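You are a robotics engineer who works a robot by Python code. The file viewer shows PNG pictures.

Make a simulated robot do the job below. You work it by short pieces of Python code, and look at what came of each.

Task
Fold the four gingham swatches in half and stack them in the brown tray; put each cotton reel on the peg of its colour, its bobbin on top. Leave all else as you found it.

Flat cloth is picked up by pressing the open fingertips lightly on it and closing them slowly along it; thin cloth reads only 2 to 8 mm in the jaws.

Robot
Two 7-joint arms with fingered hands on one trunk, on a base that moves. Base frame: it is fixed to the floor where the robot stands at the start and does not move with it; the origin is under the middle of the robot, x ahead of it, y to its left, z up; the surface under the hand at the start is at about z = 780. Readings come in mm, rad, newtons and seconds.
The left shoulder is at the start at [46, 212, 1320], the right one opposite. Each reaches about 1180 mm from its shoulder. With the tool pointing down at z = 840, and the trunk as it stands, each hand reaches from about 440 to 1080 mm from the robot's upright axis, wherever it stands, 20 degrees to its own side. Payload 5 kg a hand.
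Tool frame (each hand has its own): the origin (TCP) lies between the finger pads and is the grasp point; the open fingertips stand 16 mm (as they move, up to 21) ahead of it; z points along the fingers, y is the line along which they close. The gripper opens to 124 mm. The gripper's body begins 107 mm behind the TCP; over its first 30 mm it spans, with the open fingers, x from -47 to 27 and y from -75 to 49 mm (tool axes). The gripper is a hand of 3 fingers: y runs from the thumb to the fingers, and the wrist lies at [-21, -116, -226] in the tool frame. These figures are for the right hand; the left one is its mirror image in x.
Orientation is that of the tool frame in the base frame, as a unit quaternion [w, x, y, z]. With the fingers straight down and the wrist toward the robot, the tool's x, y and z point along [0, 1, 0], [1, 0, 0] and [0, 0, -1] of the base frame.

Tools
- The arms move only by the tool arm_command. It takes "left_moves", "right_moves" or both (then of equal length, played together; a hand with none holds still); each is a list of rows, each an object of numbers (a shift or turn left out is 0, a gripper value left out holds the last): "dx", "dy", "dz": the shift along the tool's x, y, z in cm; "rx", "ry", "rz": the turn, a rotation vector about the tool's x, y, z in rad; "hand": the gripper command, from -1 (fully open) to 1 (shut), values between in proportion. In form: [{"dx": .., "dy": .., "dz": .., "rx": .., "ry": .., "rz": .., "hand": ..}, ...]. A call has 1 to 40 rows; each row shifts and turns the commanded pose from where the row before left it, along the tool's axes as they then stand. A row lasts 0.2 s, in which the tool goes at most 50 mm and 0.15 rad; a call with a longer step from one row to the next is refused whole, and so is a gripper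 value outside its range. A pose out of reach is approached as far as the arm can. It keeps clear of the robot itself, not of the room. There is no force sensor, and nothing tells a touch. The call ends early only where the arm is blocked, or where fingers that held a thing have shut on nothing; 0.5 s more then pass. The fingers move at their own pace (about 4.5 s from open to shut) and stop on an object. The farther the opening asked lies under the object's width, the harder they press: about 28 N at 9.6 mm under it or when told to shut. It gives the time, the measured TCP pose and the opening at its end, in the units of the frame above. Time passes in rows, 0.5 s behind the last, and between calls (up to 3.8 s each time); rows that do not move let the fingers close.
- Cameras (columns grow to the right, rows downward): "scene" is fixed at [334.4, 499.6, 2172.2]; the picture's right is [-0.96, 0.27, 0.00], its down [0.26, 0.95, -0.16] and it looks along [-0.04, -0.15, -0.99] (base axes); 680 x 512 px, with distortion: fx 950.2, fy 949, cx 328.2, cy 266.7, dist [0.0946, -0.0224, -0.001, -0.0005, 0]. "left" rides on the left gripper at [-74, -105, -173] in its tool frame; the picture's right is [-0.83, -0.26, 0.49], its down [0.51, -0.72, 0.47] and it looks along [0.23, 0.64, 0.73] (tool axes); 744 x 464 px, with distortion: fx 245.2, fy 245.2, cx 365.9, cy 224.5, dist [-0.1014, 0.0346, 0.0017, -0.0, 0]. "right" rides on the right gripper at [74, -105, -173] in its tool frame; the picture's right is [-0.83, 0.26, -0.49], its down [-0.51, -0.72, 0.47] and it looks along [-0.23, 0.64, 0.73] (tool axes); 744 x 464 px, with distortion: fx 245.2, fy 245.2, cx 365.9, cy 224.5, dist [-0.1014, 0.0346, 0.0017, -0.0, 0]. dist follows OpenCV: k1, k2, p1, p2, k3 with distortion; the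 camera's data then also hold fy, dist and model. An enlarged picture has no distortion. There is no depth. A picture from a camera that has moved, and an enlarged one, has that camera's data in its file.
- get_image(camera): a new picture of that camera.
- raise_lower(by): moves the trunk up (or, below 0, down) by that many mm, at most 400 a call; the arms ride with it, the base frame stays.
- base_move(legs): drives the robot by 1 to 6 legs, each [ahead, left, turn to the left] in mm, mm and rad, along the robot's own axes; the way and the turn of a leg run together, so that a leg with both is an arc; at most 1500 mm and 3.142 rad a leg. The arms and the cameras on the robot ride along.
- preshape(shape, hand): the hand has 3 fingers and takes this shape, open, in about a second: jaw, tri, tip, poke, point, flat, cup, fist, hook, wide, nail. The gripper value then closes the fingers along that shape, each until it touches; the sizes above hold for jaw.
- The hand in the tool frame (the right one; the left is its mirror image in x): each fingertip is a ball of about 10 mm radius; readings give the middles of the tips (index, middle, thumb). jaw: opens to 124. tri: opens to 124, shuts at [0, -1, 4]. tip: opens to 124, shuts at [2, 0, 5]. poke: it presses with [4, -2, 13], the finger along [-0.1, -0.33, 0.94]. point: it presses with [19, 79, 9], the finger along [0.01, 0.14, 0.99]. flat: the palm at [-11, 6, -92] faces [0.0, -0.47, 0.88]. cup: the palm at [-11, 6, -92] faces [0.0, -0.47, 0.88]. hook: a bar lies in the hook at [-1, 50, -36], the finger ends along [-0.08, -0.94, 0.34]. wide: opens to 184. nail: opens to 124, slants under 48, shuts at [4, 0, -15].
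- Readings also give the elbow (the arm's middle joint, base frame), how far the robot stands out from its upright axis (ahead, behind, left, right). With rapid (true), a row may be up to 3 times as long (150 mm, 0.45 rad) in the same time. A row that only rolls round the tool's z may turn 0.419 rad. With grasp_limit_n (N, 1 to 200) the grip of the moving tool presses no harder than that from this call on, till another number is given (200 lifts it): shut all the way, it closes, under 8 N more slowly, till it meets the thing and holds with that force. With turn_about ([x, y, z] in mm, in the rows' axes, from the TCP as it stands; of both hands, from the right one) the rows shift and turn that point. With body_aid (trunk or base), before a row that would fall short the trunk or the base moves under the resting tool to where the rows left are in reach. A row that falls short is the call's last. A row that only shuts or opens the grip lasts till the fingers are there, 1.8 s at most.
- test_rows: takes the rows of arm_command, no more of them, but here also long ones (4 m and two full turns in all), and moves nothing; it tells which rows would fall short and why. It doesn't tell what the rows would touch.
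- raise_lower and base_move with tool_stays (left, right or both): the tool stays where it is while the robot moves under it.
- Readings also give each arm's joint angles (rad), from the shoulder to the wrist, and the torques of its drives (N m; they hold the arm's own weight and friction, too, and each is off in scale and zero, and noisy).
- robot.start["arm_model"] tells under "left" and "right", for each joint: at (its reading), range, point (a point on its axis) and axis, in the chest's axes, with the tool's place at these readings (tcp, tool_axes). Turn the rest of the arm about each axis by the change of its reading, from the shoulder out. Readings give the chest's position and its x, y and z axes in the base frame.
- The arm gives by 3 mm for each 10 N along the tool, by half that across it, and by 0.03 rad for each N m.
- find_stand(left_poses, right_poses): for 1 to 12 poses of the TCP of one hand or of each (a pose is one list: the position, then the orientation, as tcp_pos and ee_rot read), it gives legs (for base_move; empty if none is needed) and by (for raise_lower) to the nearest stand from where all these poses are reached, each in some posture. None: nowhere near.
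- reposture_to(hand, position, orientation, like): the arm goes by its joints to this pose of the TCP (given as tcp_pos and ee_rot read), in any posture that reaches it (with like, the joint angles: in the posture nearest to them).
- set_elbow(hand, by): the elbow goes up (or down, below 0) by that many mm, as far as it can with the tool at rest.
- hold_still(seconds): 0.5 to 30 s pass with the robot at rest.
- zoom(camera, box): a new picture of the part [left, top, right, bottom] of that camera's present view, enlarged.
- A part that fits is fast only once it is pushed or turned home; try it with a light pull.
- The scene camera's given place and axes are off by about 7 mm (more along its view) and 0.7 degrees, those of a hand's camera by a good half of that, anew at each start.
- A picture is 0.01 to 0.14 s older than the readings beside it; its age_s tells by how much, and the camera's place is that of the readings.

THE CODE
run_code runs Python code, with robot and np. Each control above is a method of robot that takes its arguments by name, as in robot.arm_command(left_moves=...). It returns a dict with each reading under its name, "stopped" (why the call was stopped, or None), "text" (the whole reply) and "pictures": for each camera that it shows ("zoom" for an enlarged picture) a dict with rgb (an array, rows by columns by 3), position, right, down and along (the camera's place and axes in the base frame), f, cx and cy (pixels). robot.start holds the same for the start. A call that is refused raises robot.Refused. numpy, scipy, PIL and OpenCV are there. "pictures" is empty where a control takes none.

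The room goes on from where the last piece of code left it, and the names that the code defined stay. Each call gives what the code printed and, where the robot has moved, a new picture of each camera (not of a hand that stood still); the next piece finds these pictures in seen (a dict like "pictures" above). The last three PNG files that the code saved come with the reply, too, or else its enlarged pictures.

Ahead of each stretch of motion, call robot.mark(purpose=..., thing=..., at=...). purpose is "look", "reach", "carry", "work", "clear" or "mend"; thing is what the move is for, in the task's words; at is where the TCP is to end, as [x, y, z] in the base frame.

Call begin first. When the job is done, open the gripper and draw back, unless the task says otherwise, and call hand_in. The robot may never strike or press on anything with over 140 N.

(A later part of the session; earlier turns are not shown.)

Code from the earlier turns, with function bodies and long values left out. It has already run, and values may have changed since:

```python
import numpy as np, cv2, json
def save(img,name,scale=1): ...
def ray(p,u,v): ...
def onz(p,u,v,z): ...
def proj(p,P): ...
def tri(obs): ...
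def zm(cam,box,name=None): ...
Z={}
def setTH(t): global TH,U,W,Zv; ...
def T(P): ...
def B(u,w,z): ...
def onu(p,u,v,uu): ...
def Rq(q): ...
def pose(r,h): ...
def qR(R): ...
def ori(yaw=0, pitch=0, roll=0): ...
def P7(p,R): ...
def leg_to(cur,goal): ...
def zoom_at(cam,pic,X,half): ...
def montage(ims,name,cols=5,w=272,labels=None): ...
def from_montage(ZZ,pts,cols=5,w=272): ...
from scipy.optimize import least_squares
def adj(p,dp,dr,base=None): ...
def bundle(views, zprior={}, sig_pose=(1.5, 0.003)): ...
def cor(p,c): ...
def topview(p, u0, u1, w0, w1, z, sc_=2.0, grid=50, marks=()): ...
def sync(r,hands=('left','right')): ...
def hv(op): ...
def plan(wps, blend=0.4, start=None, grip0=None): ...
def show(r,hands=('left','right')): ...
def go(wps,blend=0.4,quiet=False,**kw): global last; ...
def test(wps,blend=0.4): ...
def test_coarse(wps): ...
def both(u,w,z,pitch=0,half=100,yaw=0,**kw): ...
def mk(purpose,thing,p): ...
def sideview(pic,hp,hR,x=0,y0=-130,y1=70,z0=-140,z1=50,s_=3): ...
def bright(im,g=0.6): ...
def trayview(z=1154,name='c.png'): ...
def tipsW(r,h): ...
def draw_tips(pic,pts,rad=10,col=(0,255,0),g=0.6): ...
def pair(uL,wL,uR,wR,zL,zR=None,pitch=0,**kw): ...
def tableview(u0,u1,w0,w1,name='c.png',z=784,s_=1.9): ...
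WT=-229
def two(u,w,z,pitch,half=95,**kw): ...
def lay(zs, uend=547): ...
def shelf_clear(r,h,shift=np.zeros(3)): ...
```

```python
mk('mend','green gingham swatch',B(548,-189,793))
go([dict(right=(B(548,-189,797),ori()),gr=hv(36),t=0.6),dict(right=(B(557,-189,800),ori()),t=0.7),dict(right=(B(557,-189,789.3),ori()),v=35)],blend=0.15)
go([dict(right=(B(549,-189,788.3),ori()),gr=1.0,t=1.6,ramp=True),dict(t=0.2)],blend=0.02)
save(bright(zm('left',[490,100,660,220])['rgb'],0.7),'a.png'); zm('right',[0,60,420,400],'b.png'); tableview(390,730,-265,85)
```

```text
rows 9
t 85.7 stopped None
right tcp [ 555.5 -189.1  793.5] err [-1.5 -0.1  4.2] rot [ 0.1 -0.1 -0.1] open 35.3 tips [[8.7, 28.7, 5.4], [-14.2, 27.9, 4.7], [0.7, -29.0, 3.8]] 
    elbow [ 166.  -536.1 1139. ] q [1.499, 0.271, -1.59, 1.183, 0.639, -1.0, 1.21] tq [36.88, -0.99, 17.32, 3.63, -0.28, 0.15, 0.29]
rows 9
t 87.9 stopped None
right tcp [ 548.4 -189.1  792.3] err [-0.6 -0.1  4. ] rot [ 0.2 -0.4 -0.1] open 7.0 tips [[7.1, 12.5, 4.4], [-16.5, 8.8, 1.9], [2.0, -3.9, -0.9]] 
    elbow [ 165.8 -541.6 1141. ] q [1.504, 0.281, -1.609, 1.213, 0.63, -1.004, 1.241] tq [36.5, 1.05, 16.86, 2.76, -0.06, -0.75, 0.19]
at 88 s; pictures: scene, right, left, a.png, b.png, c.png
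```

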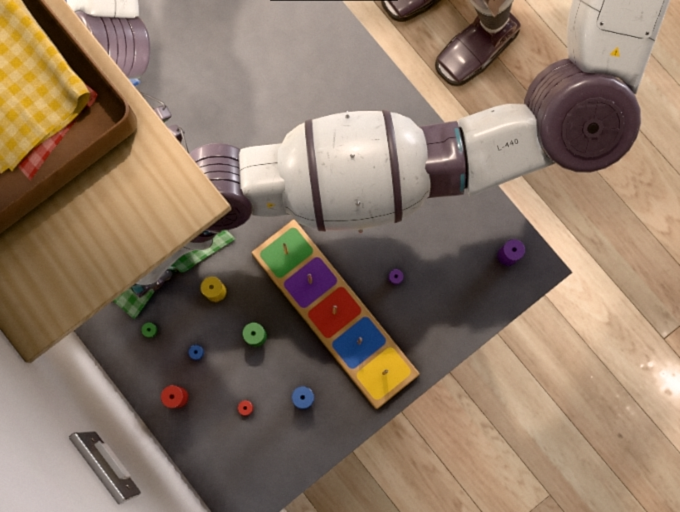

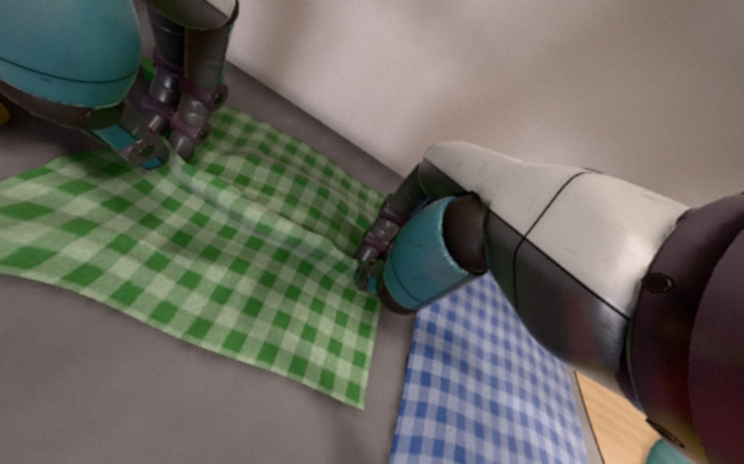

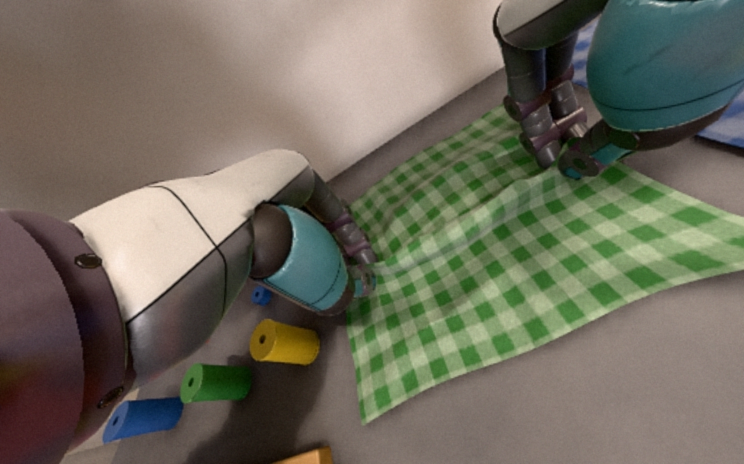

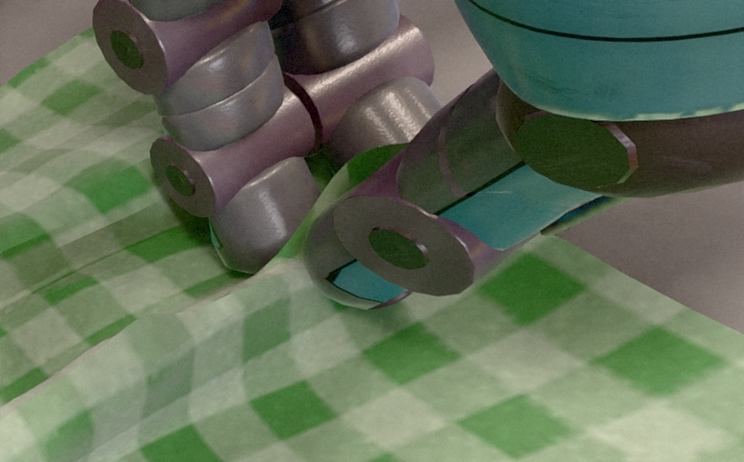

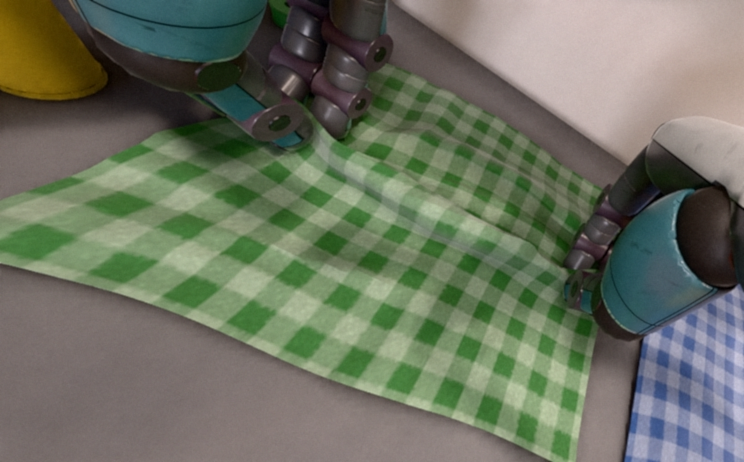

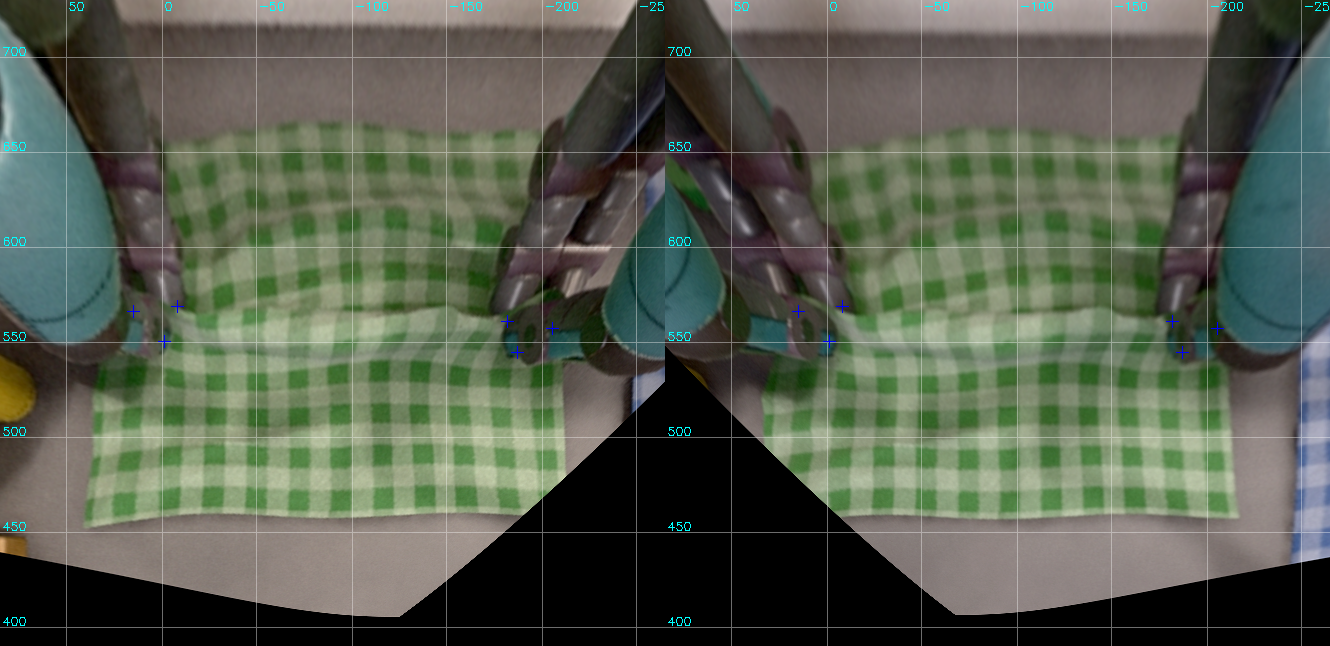

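```python
mk('work','green gingham swatch',B(380,-205,960))
go([pair(555,1,547,-189,817,814,3,v=60),pair(507,-3,501,-193,880,878,20,v=130),pair(384,-15,379,-205,958,958,20,v=150)],blend=0.35)
zm('right',[40,100,420,400],'a.png'); zm('left',[330,110,680,400],'b.png'); zm('scene',[130,30,330,230],'c.png');
```

```text
rows 12
t 91.3 stopped None
left tcp [383.3 -14.8 959.6] err [-0.7  0.2  1.6] rot [-0.2 -0.2 -0.1] open 2.9 tips [[-7.5, 12.2, 4.6], [15.7, 9.1, 3.5], [-0.5, -6.7, 0.3]] 
    elbow [ -74.2  355.4 1083.9] q [0.916, 0.949, -0.86, 2.157, 0.206, -1.173, 1.096] tq [25.16, 15.64, 13.46, 10.88, -1.03, 0.73, 0.32]
right tcp [ 378.7 -205.5  958.2] err [-0.3 -0.5  0.2] rot [ 0.2 -0.   0.1] open 4.4 tips [[7.7, 11.9, 5.3], [-15.6, 7.1, 2.5], [0.4, -5.0, 1.1]] 
    elbow [ 128.9 -664.2 1170.8] q [1.539, 0.555, -1.614, 2.047, 0.197, -1.477, 1.59] tq [33.09, 1.25, 22.69, 4.9, -1.33, -0.33, 0.44]
at 92 s; pictures: scene, right, left, a.png, b.png, c.png
```

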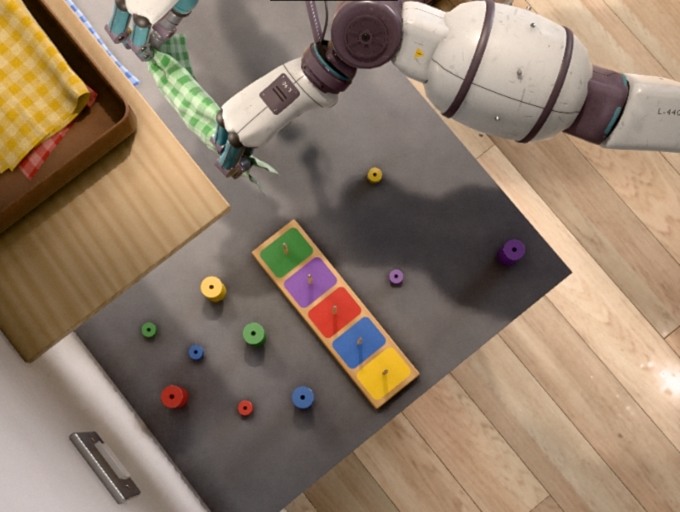

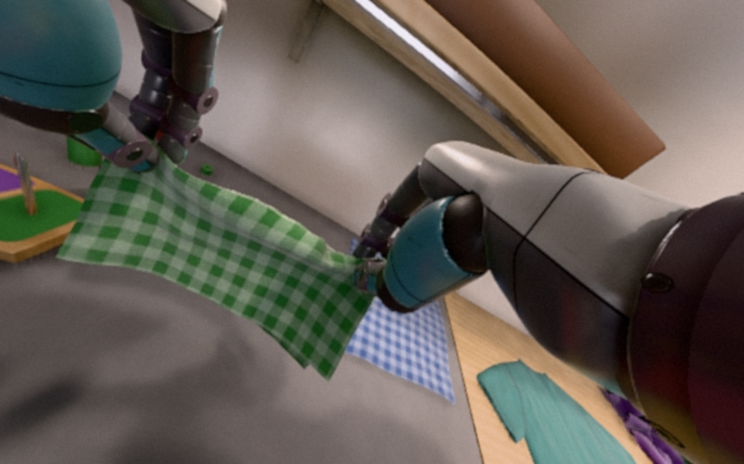

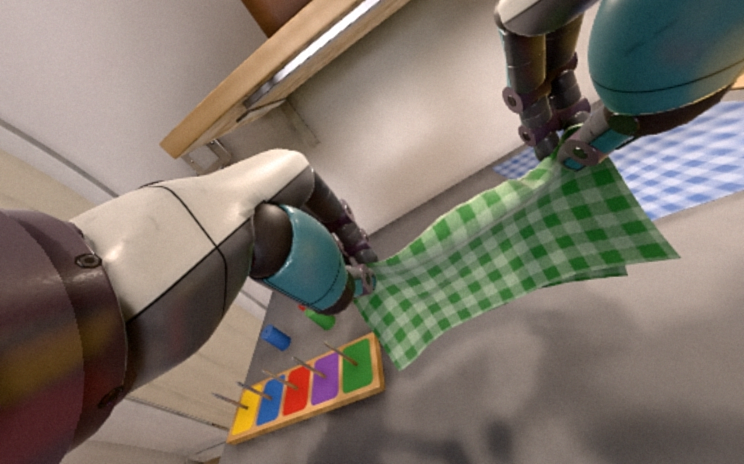

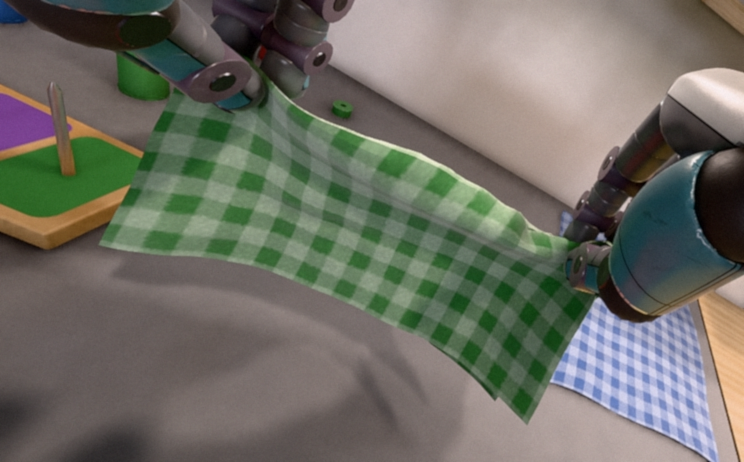

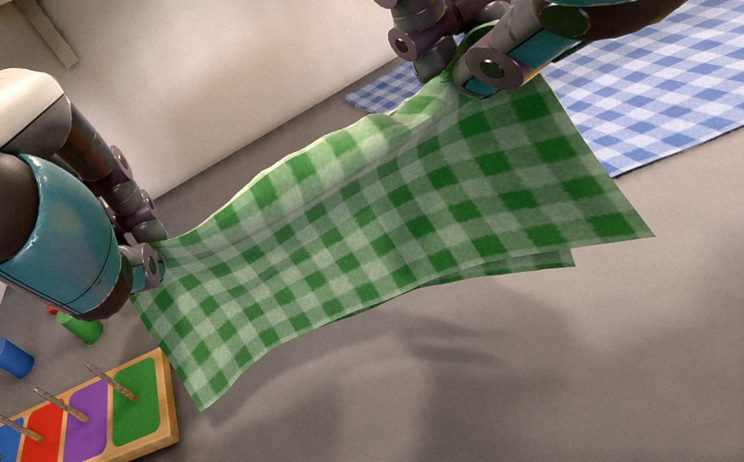

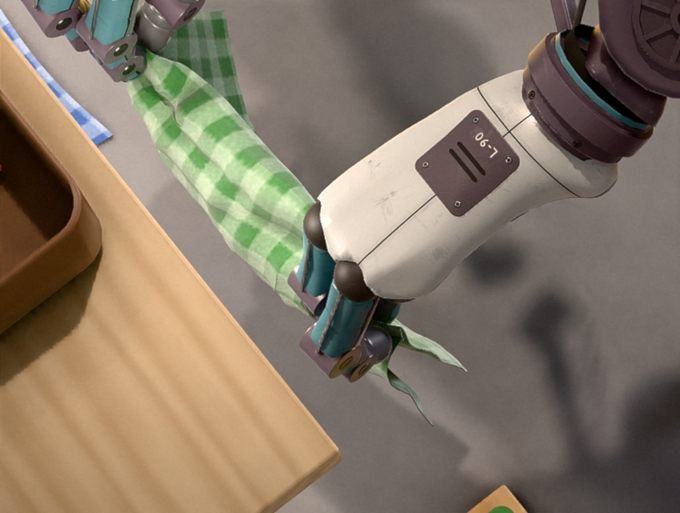

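```python
def lay(zt,uend,zend):
    return [two(345,WT,1295,30),two(430,WT,1362,33),two(638,WT,1362,32,v=170),two(641,WT,zt+8,32,v=110),two(uend,WT,zend,25,v=95)]
mk('carry','green gingham swatch',B(543,WT-95,1203))
wps=[two(335,-170,1130,22)]+lay(1292,545,1203)
test(wps,0.45)
go(wps,blend=0.45)
zz=zm('scene',[0,70,110,190]); save(bright(zz['rgb'],0.55),'a.png',1.5)
zz=zm('left',[330,90,744,360]); save(bright(zz['rgb'],0.6),'b.png')
zz=zm('right',[0,90,414,360]); save(bright(zz['rgb'],0.6),'c.png')
```

```text
rows 30
every row is in reach
left fingertips at the last pose, as now bent (base frame): [[568.0, 97.0, 1205.0], [555.0, 117.0, 1206.0], [548.0, 96.0, 1201.0]]
right fingertips at the last pose, as now bent (base frame): [[636.0, -65.0, 1203.0], [640.0, -89.0, 1204.0], [623.0, -78.0, 1200.0]]
rows 30
t 98.2 stopped None
left tcp [ 545.4 -133.1 1204.9] err [-1.6  0.9  1.9] rot [-0.  -0.1 -0.1] open 1.7 tips [[-6.0, 11.3, 4.8], [15.7, 9.1, 3.5], [1.1, -6.6, 1.7]] 
    elbow [ 123.1  211.2 1152.8] q [1.426, 0.559, -0.855, 1.831, 0.372, -1.419, 0.874] tq [38.79, 3.72, 14.68, 7.89, -0.94, 1.08, 0.18]
right tcp [ 542.  -324.8 1202.9] err [-0.5 -0.8 -0.1] rot [ 0.2 -0.4  0.2] open 4.2 tips [[7.7, 11.9, 5.3], [-15.6, 7.1, 2.5], [0.4, -5.0, 1.1]] 
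    elbow [ 117.8 -723.9 1287.9] q [1.787, 0.7, -1.358, 1.836, 0.543, -1.253, 1.203] tq [36.91, 2.4, 25.13, 1.56, -1.11, 0.48, 0.52]
at 99 s; pictures: scene, right, left, a.png, b.png, c.png
```

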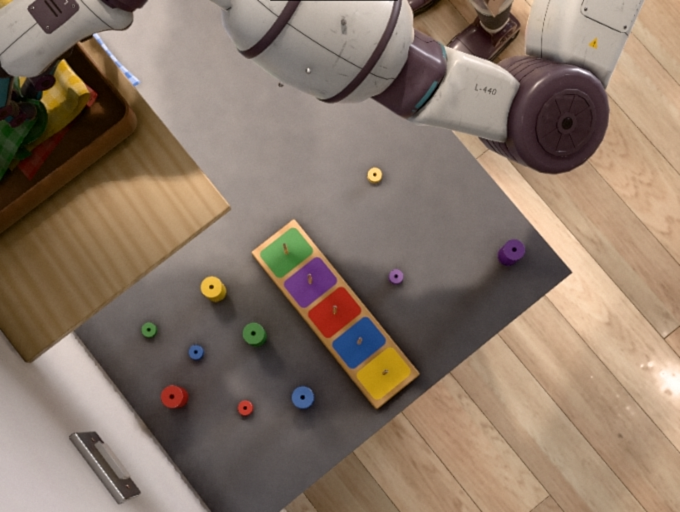

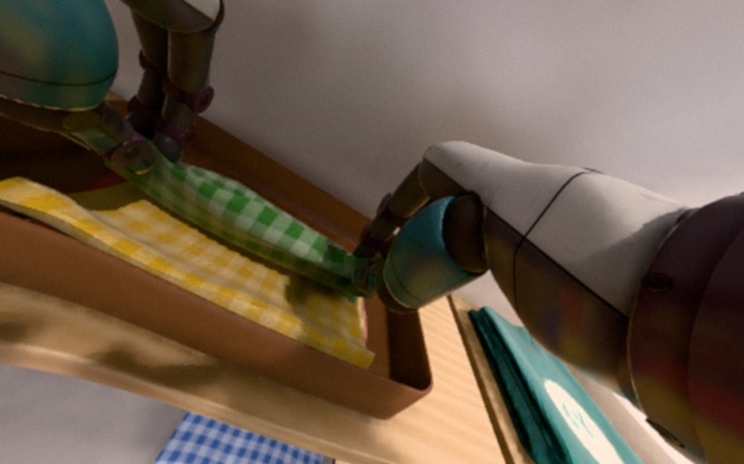

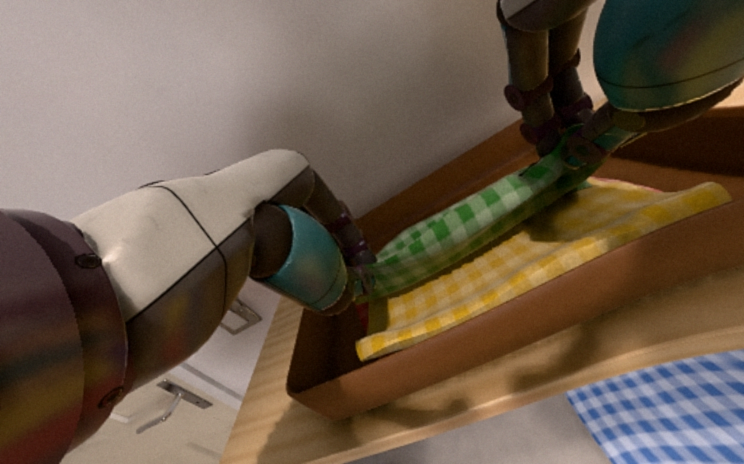

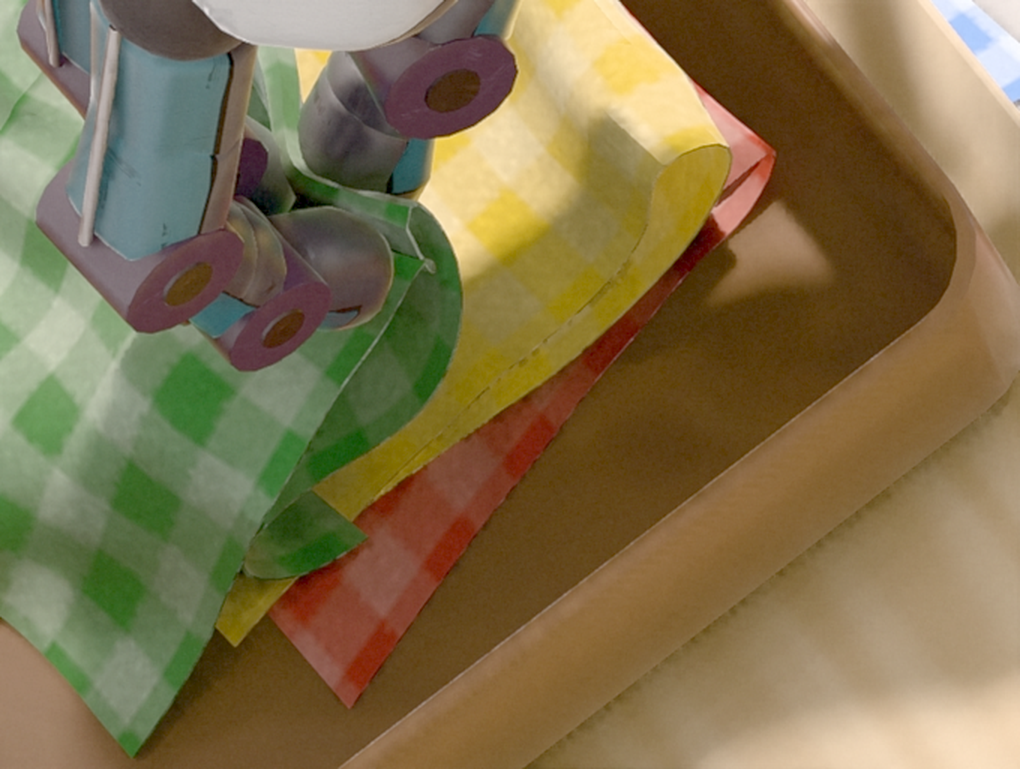

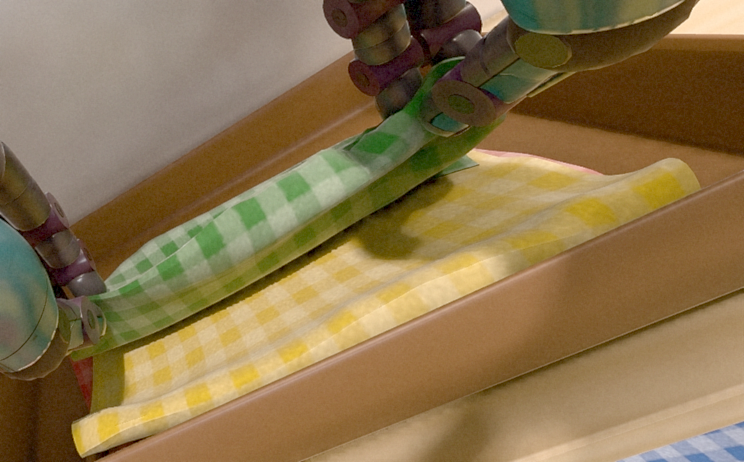

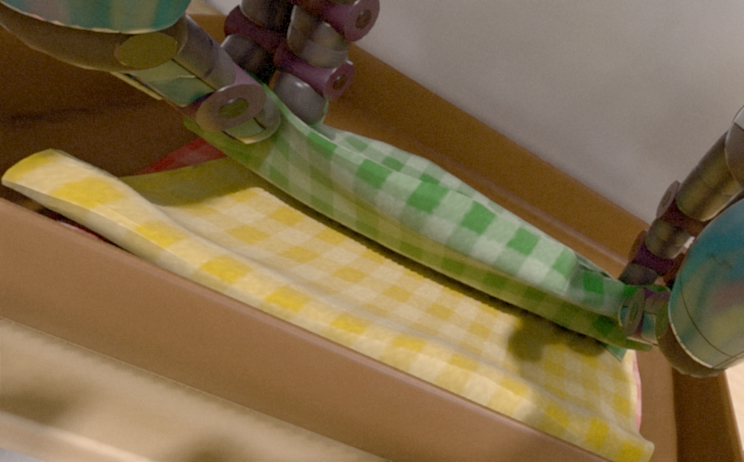

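```python
mk('mend','green gingham swatch',B(643,WT-95,1315))
go([two(590,WT,1280,27,v=110),two(645,WT,1318,28,v=100)],blend=0.35)
Z['l5']=zm('left',[330,110,744,420]); Z['r5']=zm('right',[0,110,414,420])
save(bright(Z['l5']['rgb'],0.55),'a.png',1.5); save(bright(Z['r5']['rgb'],0.55),'b.png',1.5)
zz=zm('scene',[0,0,150,200]); save(bright(zz['rgb'],0.55),'c.png')
```

```text
rows 10
t 101.0 stopped None
left tcp [ 644.9 -133.5 1320.4] err [-2.1  0.5  2.4] rot [ 0.1 -0.2  0. ] open 1.7 tips [[-6.0, 11.3, 4.8], [15.7, 9.1, 3.5], [1.1, -6.6, 1.7]] 
    elbow [ 174.1  155.9 1230.1] q [1.637, 0.431, -0.833, 1.503, 0.428, -1.323, 0.728] tq [43.43, 1.42, 13.8, 8.53, -1.02, 1.56, 0.28]
right tcp [ 641.2 -324.7 1318.1] err [-1.3 -0.7  0.1] rot [0.2 0.  0.2] open 4.2 tips [[7.7, 11.9, 5.3], [-15.6, 7.1, 2.5], [0.4, -5.0, 1.1]] 
    elbow [ 152.9 -669.4 1344.1] q [1.929, 0.565, -1.318, 1.504, 0.661, -1.152, 1.014] tq [39.72, 0.78, 24.23, 1.72, -1.11, 0.86, 0.61]
at 102 s; pictures: scene, right, left, a.png, b.png, c.png
```

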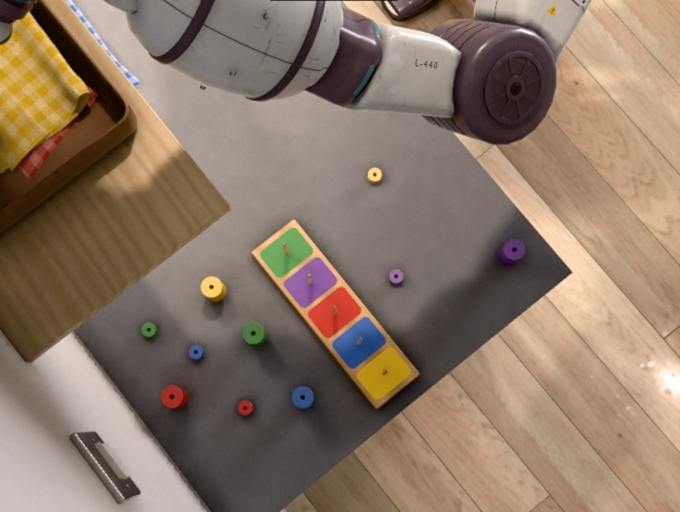

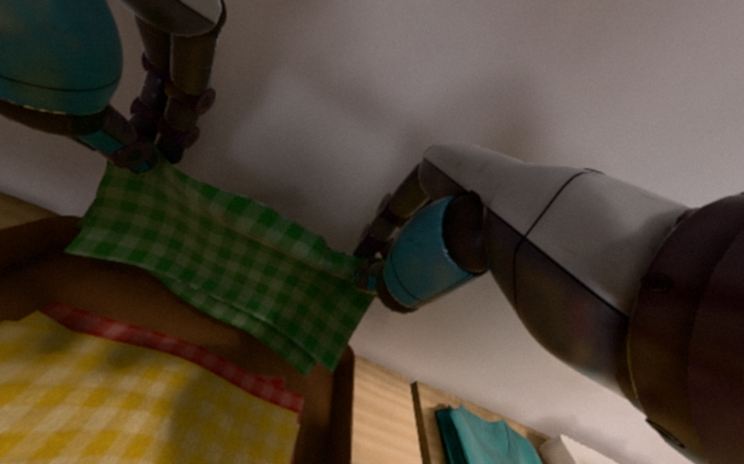

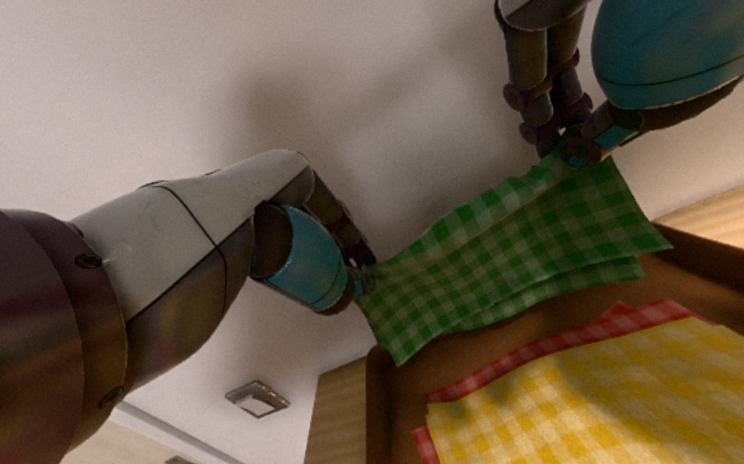

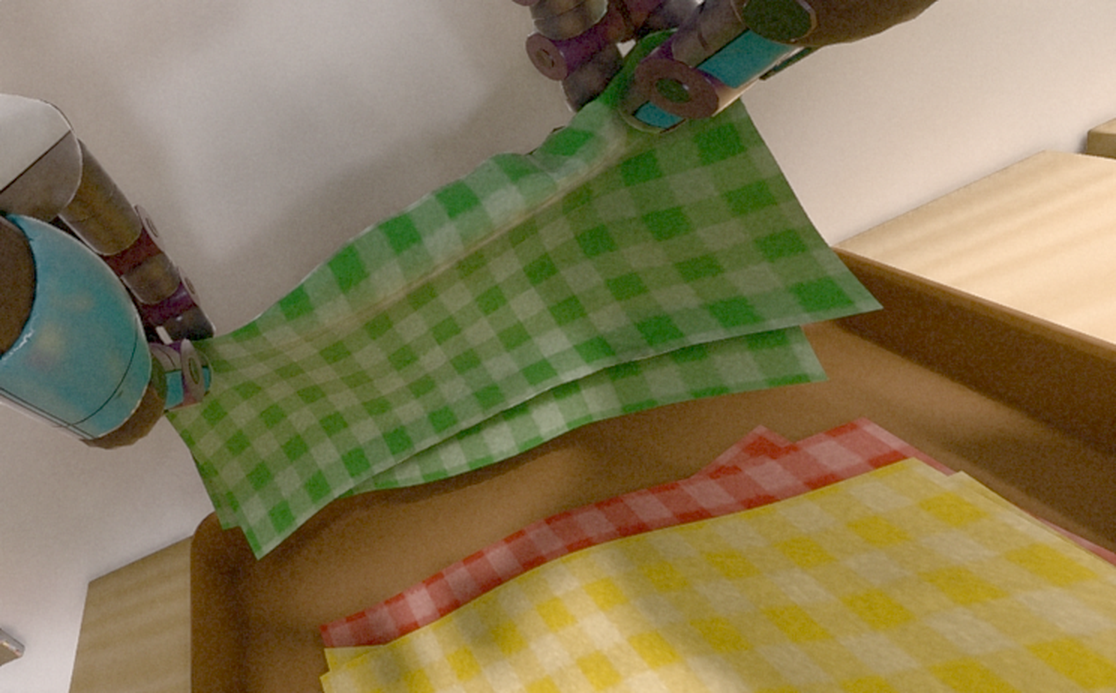

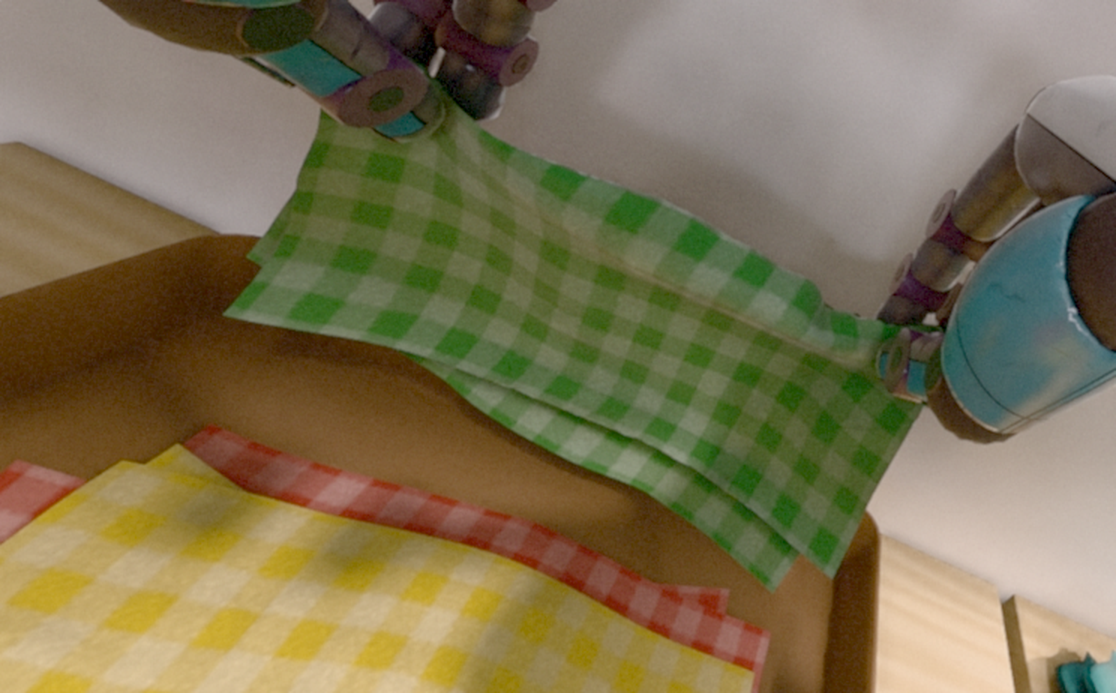

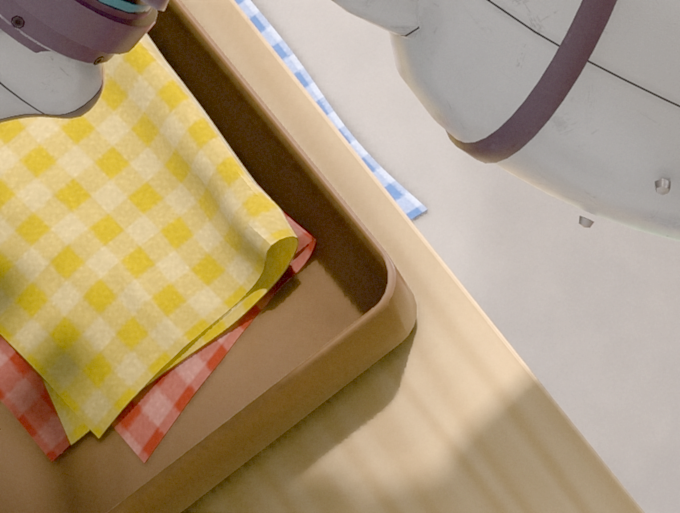

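```python
l5=cor(Z['l5'],'left'); r5=cor(Z['r5'],'right')
for n,a,b in [('near left',(258,559),(223,314)),('far left',(222,528),(246,256)),('near right',(884,308),(833,578)),('far right',(827,379),(772,590)),('red corner L',(321,626),(208,426)),('red corner R',(865,420),(770,632)),('yel corner R',(915,458),(754,668)),('yel L',(324,648),(177,444))]:
    X,e=tri([(l5,a[0]/1.5,a[1]/1.5),(r5,b[0]/1.5,b[1]/1.5)]); print(n,T(X),e)
# hem curves by epipolar matching
def curve3d(pa,A,pb,Bp,n=9):
    A=np.array(A,float);Bp=np.array(Bp,float)
    def dens(C,m): 
        s_=np.concatenate([[0],np.cumsum(np.linalg.norm(np.diff(C,axis=0),axis=1))]); t=np.linspace(0,s_[-1],m); return np.stack([np.interp(t,s_,C[:,0]),np.interp(t,s_,C[:,1])],1)
    return dens(A,n),dens(Bp,200)
```

```text
near left [ 635.2  -97.7 1202. ] [0.8, 0.8]
far left [ 660.8  -78.4 1202.8] [0.2, 0.2]
near right [ 617.3 -351.1 1219.1] [0.2, 0.2]
far right [ 621.5 -334.8 1190.3] [0.3, 0.3]
red corner L [ 633.3  -99.3 1139.9] [0.3, 0.3]
red corner R [ 639.4 -360.4 1129.7] [0.5, 0.5]
yel corner R [ 615.6 -352.7 1139.2] [1.1, 1.1]
yel L [ 626.6  -95.9 1133.6] [0.1, 0.1]
at 102 s; pictures: none, as the robot has not moved
```

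```python
def shifted(p,d): q=dict(p); q['position']=np.array(p['position'])+d; return q
ref=[((321,626),(208,426),1155),((865,420),(770,632),1154),((915,458),(754,668),1160),((324,648),(177,444),1158)]
def rs(x):
    q=adj(r5,x[:3],x[3:]); o=[]
    for a,b,z in ref:
        X,e=tri([(l5,a[0]/1.5,a[1]/1.5),(q,b[0]/1.5,b[1]/1.5)]); o+=[(X[2]-z)/4,e[0]/0.5]
    return np.array(o+list(x[:3]/3)+list(x[3:]/0.003))
x=least_squares(rs,np.zeros(6),diff_step=None,x_scale=[1,1,1,.001,.001,.001]).x; q=adj(r5,x[:3],x[3:]); print(x)
for n,a,b in [('near left',(258,559),(223,314)),('far left',(222,528),(246,256)),('near right',(884,308),(833,578)),('far right',(827,379),(772,590)),('red corner L',(321,626),(208,426)),('red corner R',(865,420),(770,632)),('yel corner R',(915,458),(754,668)),('yel L',(324,648),(177,444))]:
    X,e=tri([(l5,a[0]/1.5,a[1]/1.5),(q,b[0]/1.5,b[1]/1.5)]); print(n,T(X),e)
```

```text
[-2.7 -1.4 -0.3  0.  -0.   0. ]
near left [ 624.3 -104.9 1216.7] [0.6, 0.6]
far left [ 648.1  -86.8 1217.4] [0.1, 0.1]
near right [ 606.  -340.1 1234.7] [0.3, 0.3]
far right [ 610.1 -325.2 1207.8] [0.4, 0.4]
red corner L [ 622.  -106.6 1159.4] [0.1, 0.1]
red corner R [ 626.3 -348.5 1152.4] [0.6, 0.6]
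yel corner R [ 604.4 -341.5 1160.9] [1.1, 1.1]
yel L [ 615.8 -103.5 1153.6] [0.0, 0.0]
at 102 s; pictures: none, as the robot has not moved
```

```python
Z['l6']=zm('left',[330,110,744,420]); Z['r6']=zm('right',[0,110,414,420])
save(bright(Z['l6']['rgb'],0.55),'a.png',1.5); save(bright(Z['r6']['rgb'],0.55),'b.png',1.5)
print(np.abs(Z['l6']['rgb'].astype(float)-Z['l5']['rgb']).mean())
```

```text
6.580809050567115
at 102 s; pictures: a.png, b.png
```

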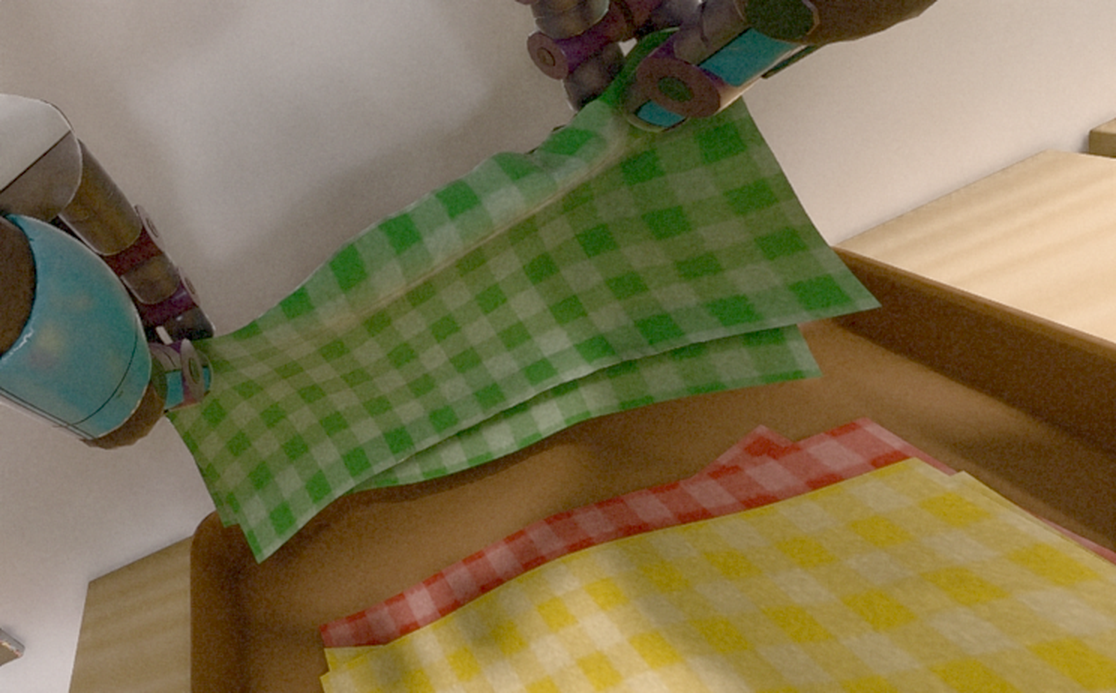

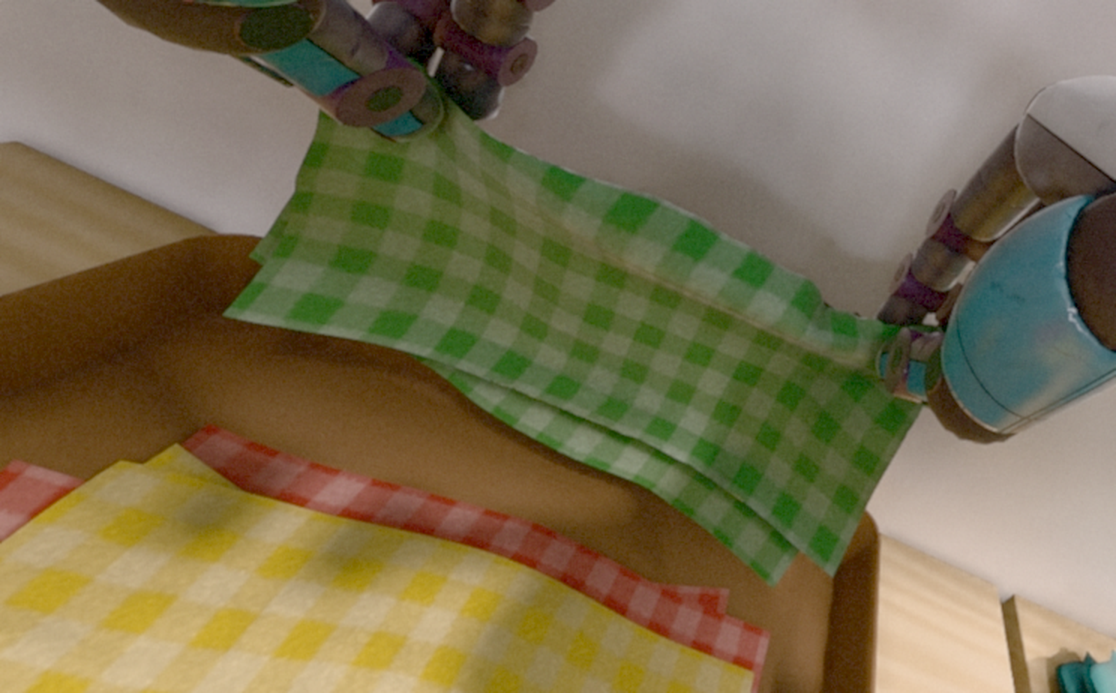

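```python
wps=[two(525,WT,1330,15,v=140),two(522,WT,1300,12,v=80),two(560,WT,1262,8,v=90),two(604,WT,1203,0,v=90)]
test(wps+[two(606,WT,1290,10)],0.35)
```

```text
rows 18
every row is in reach
left fingertips at the last pose, as now bent (base frame): [[622.0, 122.0, 1289.0], [611.0, 142.0, 1291.0], [603.0, 122.0, 1289.0]]
right fingertips at the last pose, as now bent (base frame): [[691.0, -40.0, 1287.0], [696.0, -65.0, 1289.0], [678.0, -54.0, 1288.0]]
at 102 s; pictures: scene
```

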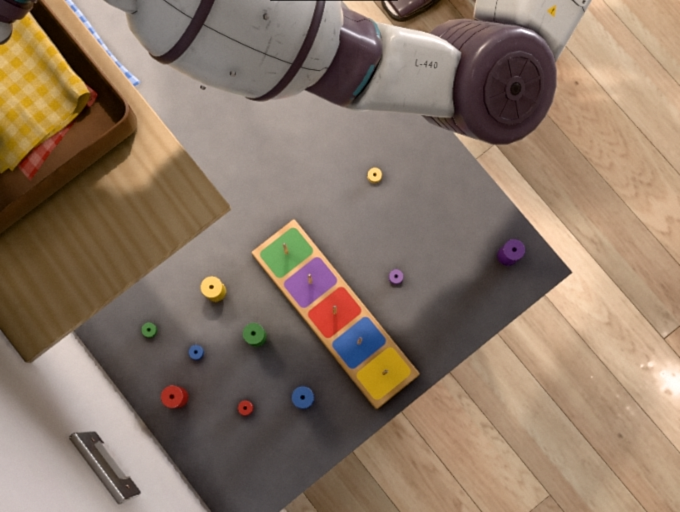

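```python
mk('carry','green gingham swatch',B(600,WT-95,1203))
go([two(600,WT,1332,22,v=130),two(512,WT,1332,10,v=130)],blend=0.4)
zz=zm('scene',[0,0,170,170]); save(bright(zz['rgb'],0.6),'a.png',1.4)
Z['l6']=zm('left',[330,110,744,420]); Z['r6']=zm('right',[0,110,414,420])
save(bright(Z['l6']['rgb'],0.6),'b.png'); save(bright(Z['r6']['rgb'],0.6),'c.png')
```

```text
rows 8
t 103.7 stopped None
left tcp [ 511.8 -133.8 1333.7] err [-2.2  0.2  1.7] rot [-0.1 -0.   0. ] open 1.5 tips [[-5.9, 12.0, 5.5], [15.7, 9.1, 3.5], [1.1, -6.6, 1.7]] 
    elbow [ 170.8  173.2 1254. ] q [1.679, 0.468, -0.777, 1.688, 0.698, -1.758, 0.761] tq [40.02, 1.28, 13.17, 4.81, -0.7, 1.1, 0.18]
right tcp [ 509.1 -325.2 1332.5] err [-0.4 -1.2  0.5] rot [ 0.3 -0.2  0.2] open 4.2 tips [[7.7, 11.9, 5.3], [-15.6, 7.1, 2.5], [0.4, -5.0, 1.1]] 
    elbow [ 132.6 -697.5 1377.1] q [2.004, 0.632, -1.269, 1.691, 1.004, -1.484, 0.99] tq [36.95, 0.5, 23.5, -0.27, -0.73, 0.55, 0.59]
at 104 s; pictures: scene, right, left, a.png, b.png, c.png
```

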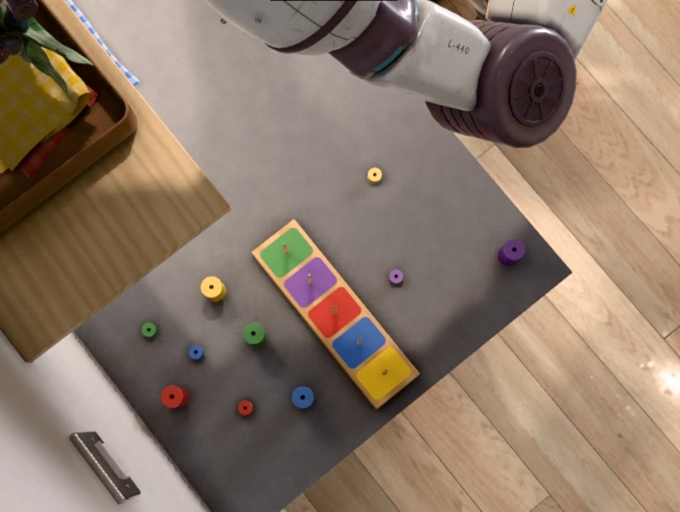

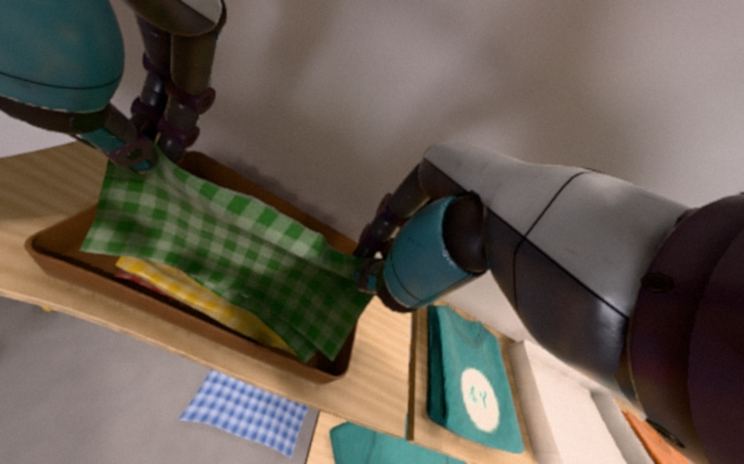

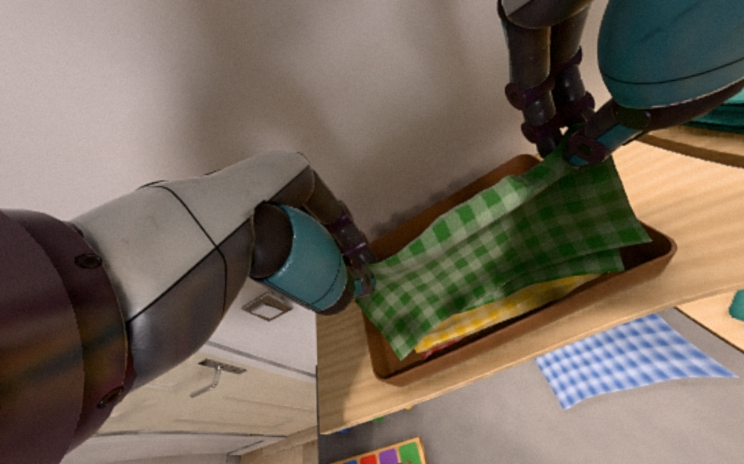

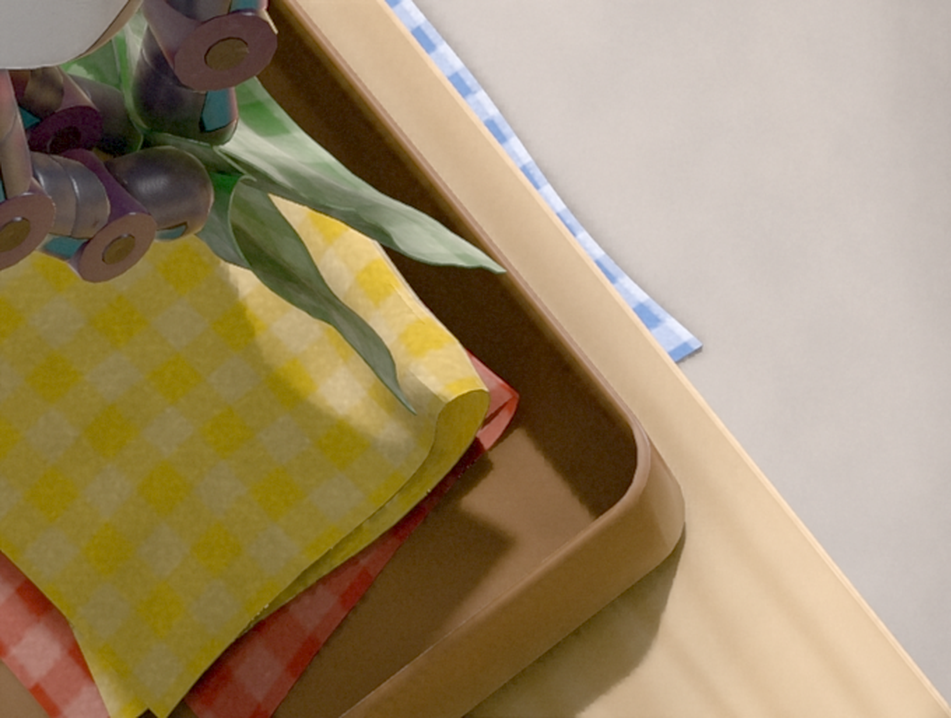

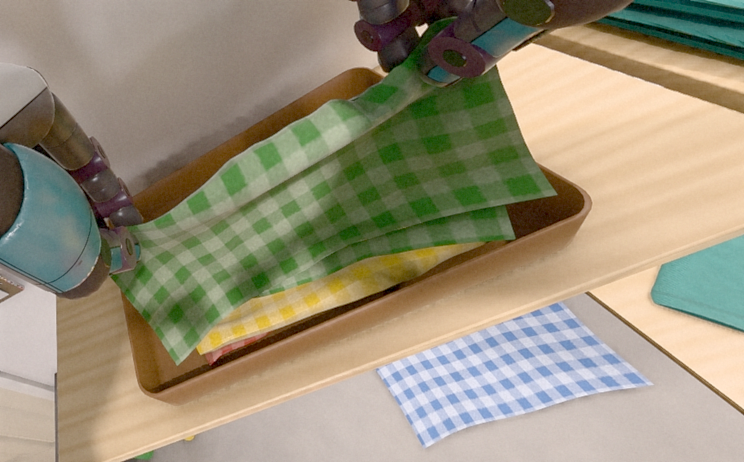

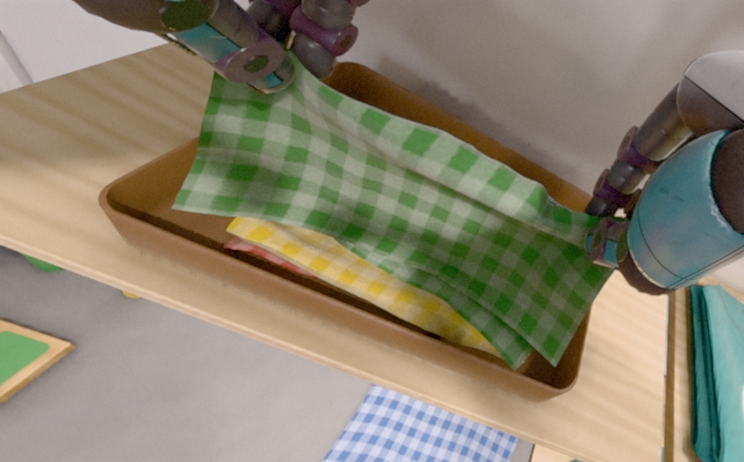

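```python
go([two(499,WT,1305,9,v=70),two(503,WT,1291,8,v=70),two(533,WT,1277,6,v=80),two(593,WT,1203,0,v=90)],blend=0.25)
zz=zm('scene',[0,40,130,200]); save(bright(zz['rgb'],0.55),'a.png',1.5)
zz=zm('left',[330,90,744,400]); save(bright(zz['rgb'],0.6),'b.png')
zz=zm('right',[0,90,414,400]); save(bright(zz['rgb'],0.6),'c.png')
```

```text
rows 12
t 107.0 stopped None
left tcp [ 593.3 -133.8 1204.8] err [-1.7  0.2  1.8] rot [ 0.1  0.1 -0.1] open 1.5 tips [[-5.9, 12.0, 5.5], [15.7, 9.1, 3.5], [1.1, -6.6, 1.7]] 
    elbow [ 177.8  134.5 1217.1] q [1.606, 0.382, -0.822, 1.375, 0.691, -1.611, 0.641] tq [44.32, 2.04, 13.24, 8.62, -0.56, 1.23, 0.22]
right tcp [ 589.3 -325.2 1203.2] err [-1.2 -1.2  0.2] rot [ 0.4 -0.3  0.2] open 3.6 tips [[6.7, 12.1, 4.5], [-14.7, 5.3, 2.0], [0.9, -4.2, 1.1]] 
    elbow [ 164.3 -649.2 1326.1] q [1.883, 0.517, -1.325, 1.386, 1.038, -1.363, 0.845] tq [41.22, 1.92, 23.2, 1.66, -0.61, 0.75, 0.46]
at 107 s; pictures: scene, right, left, a.png, b.png, c.png
```

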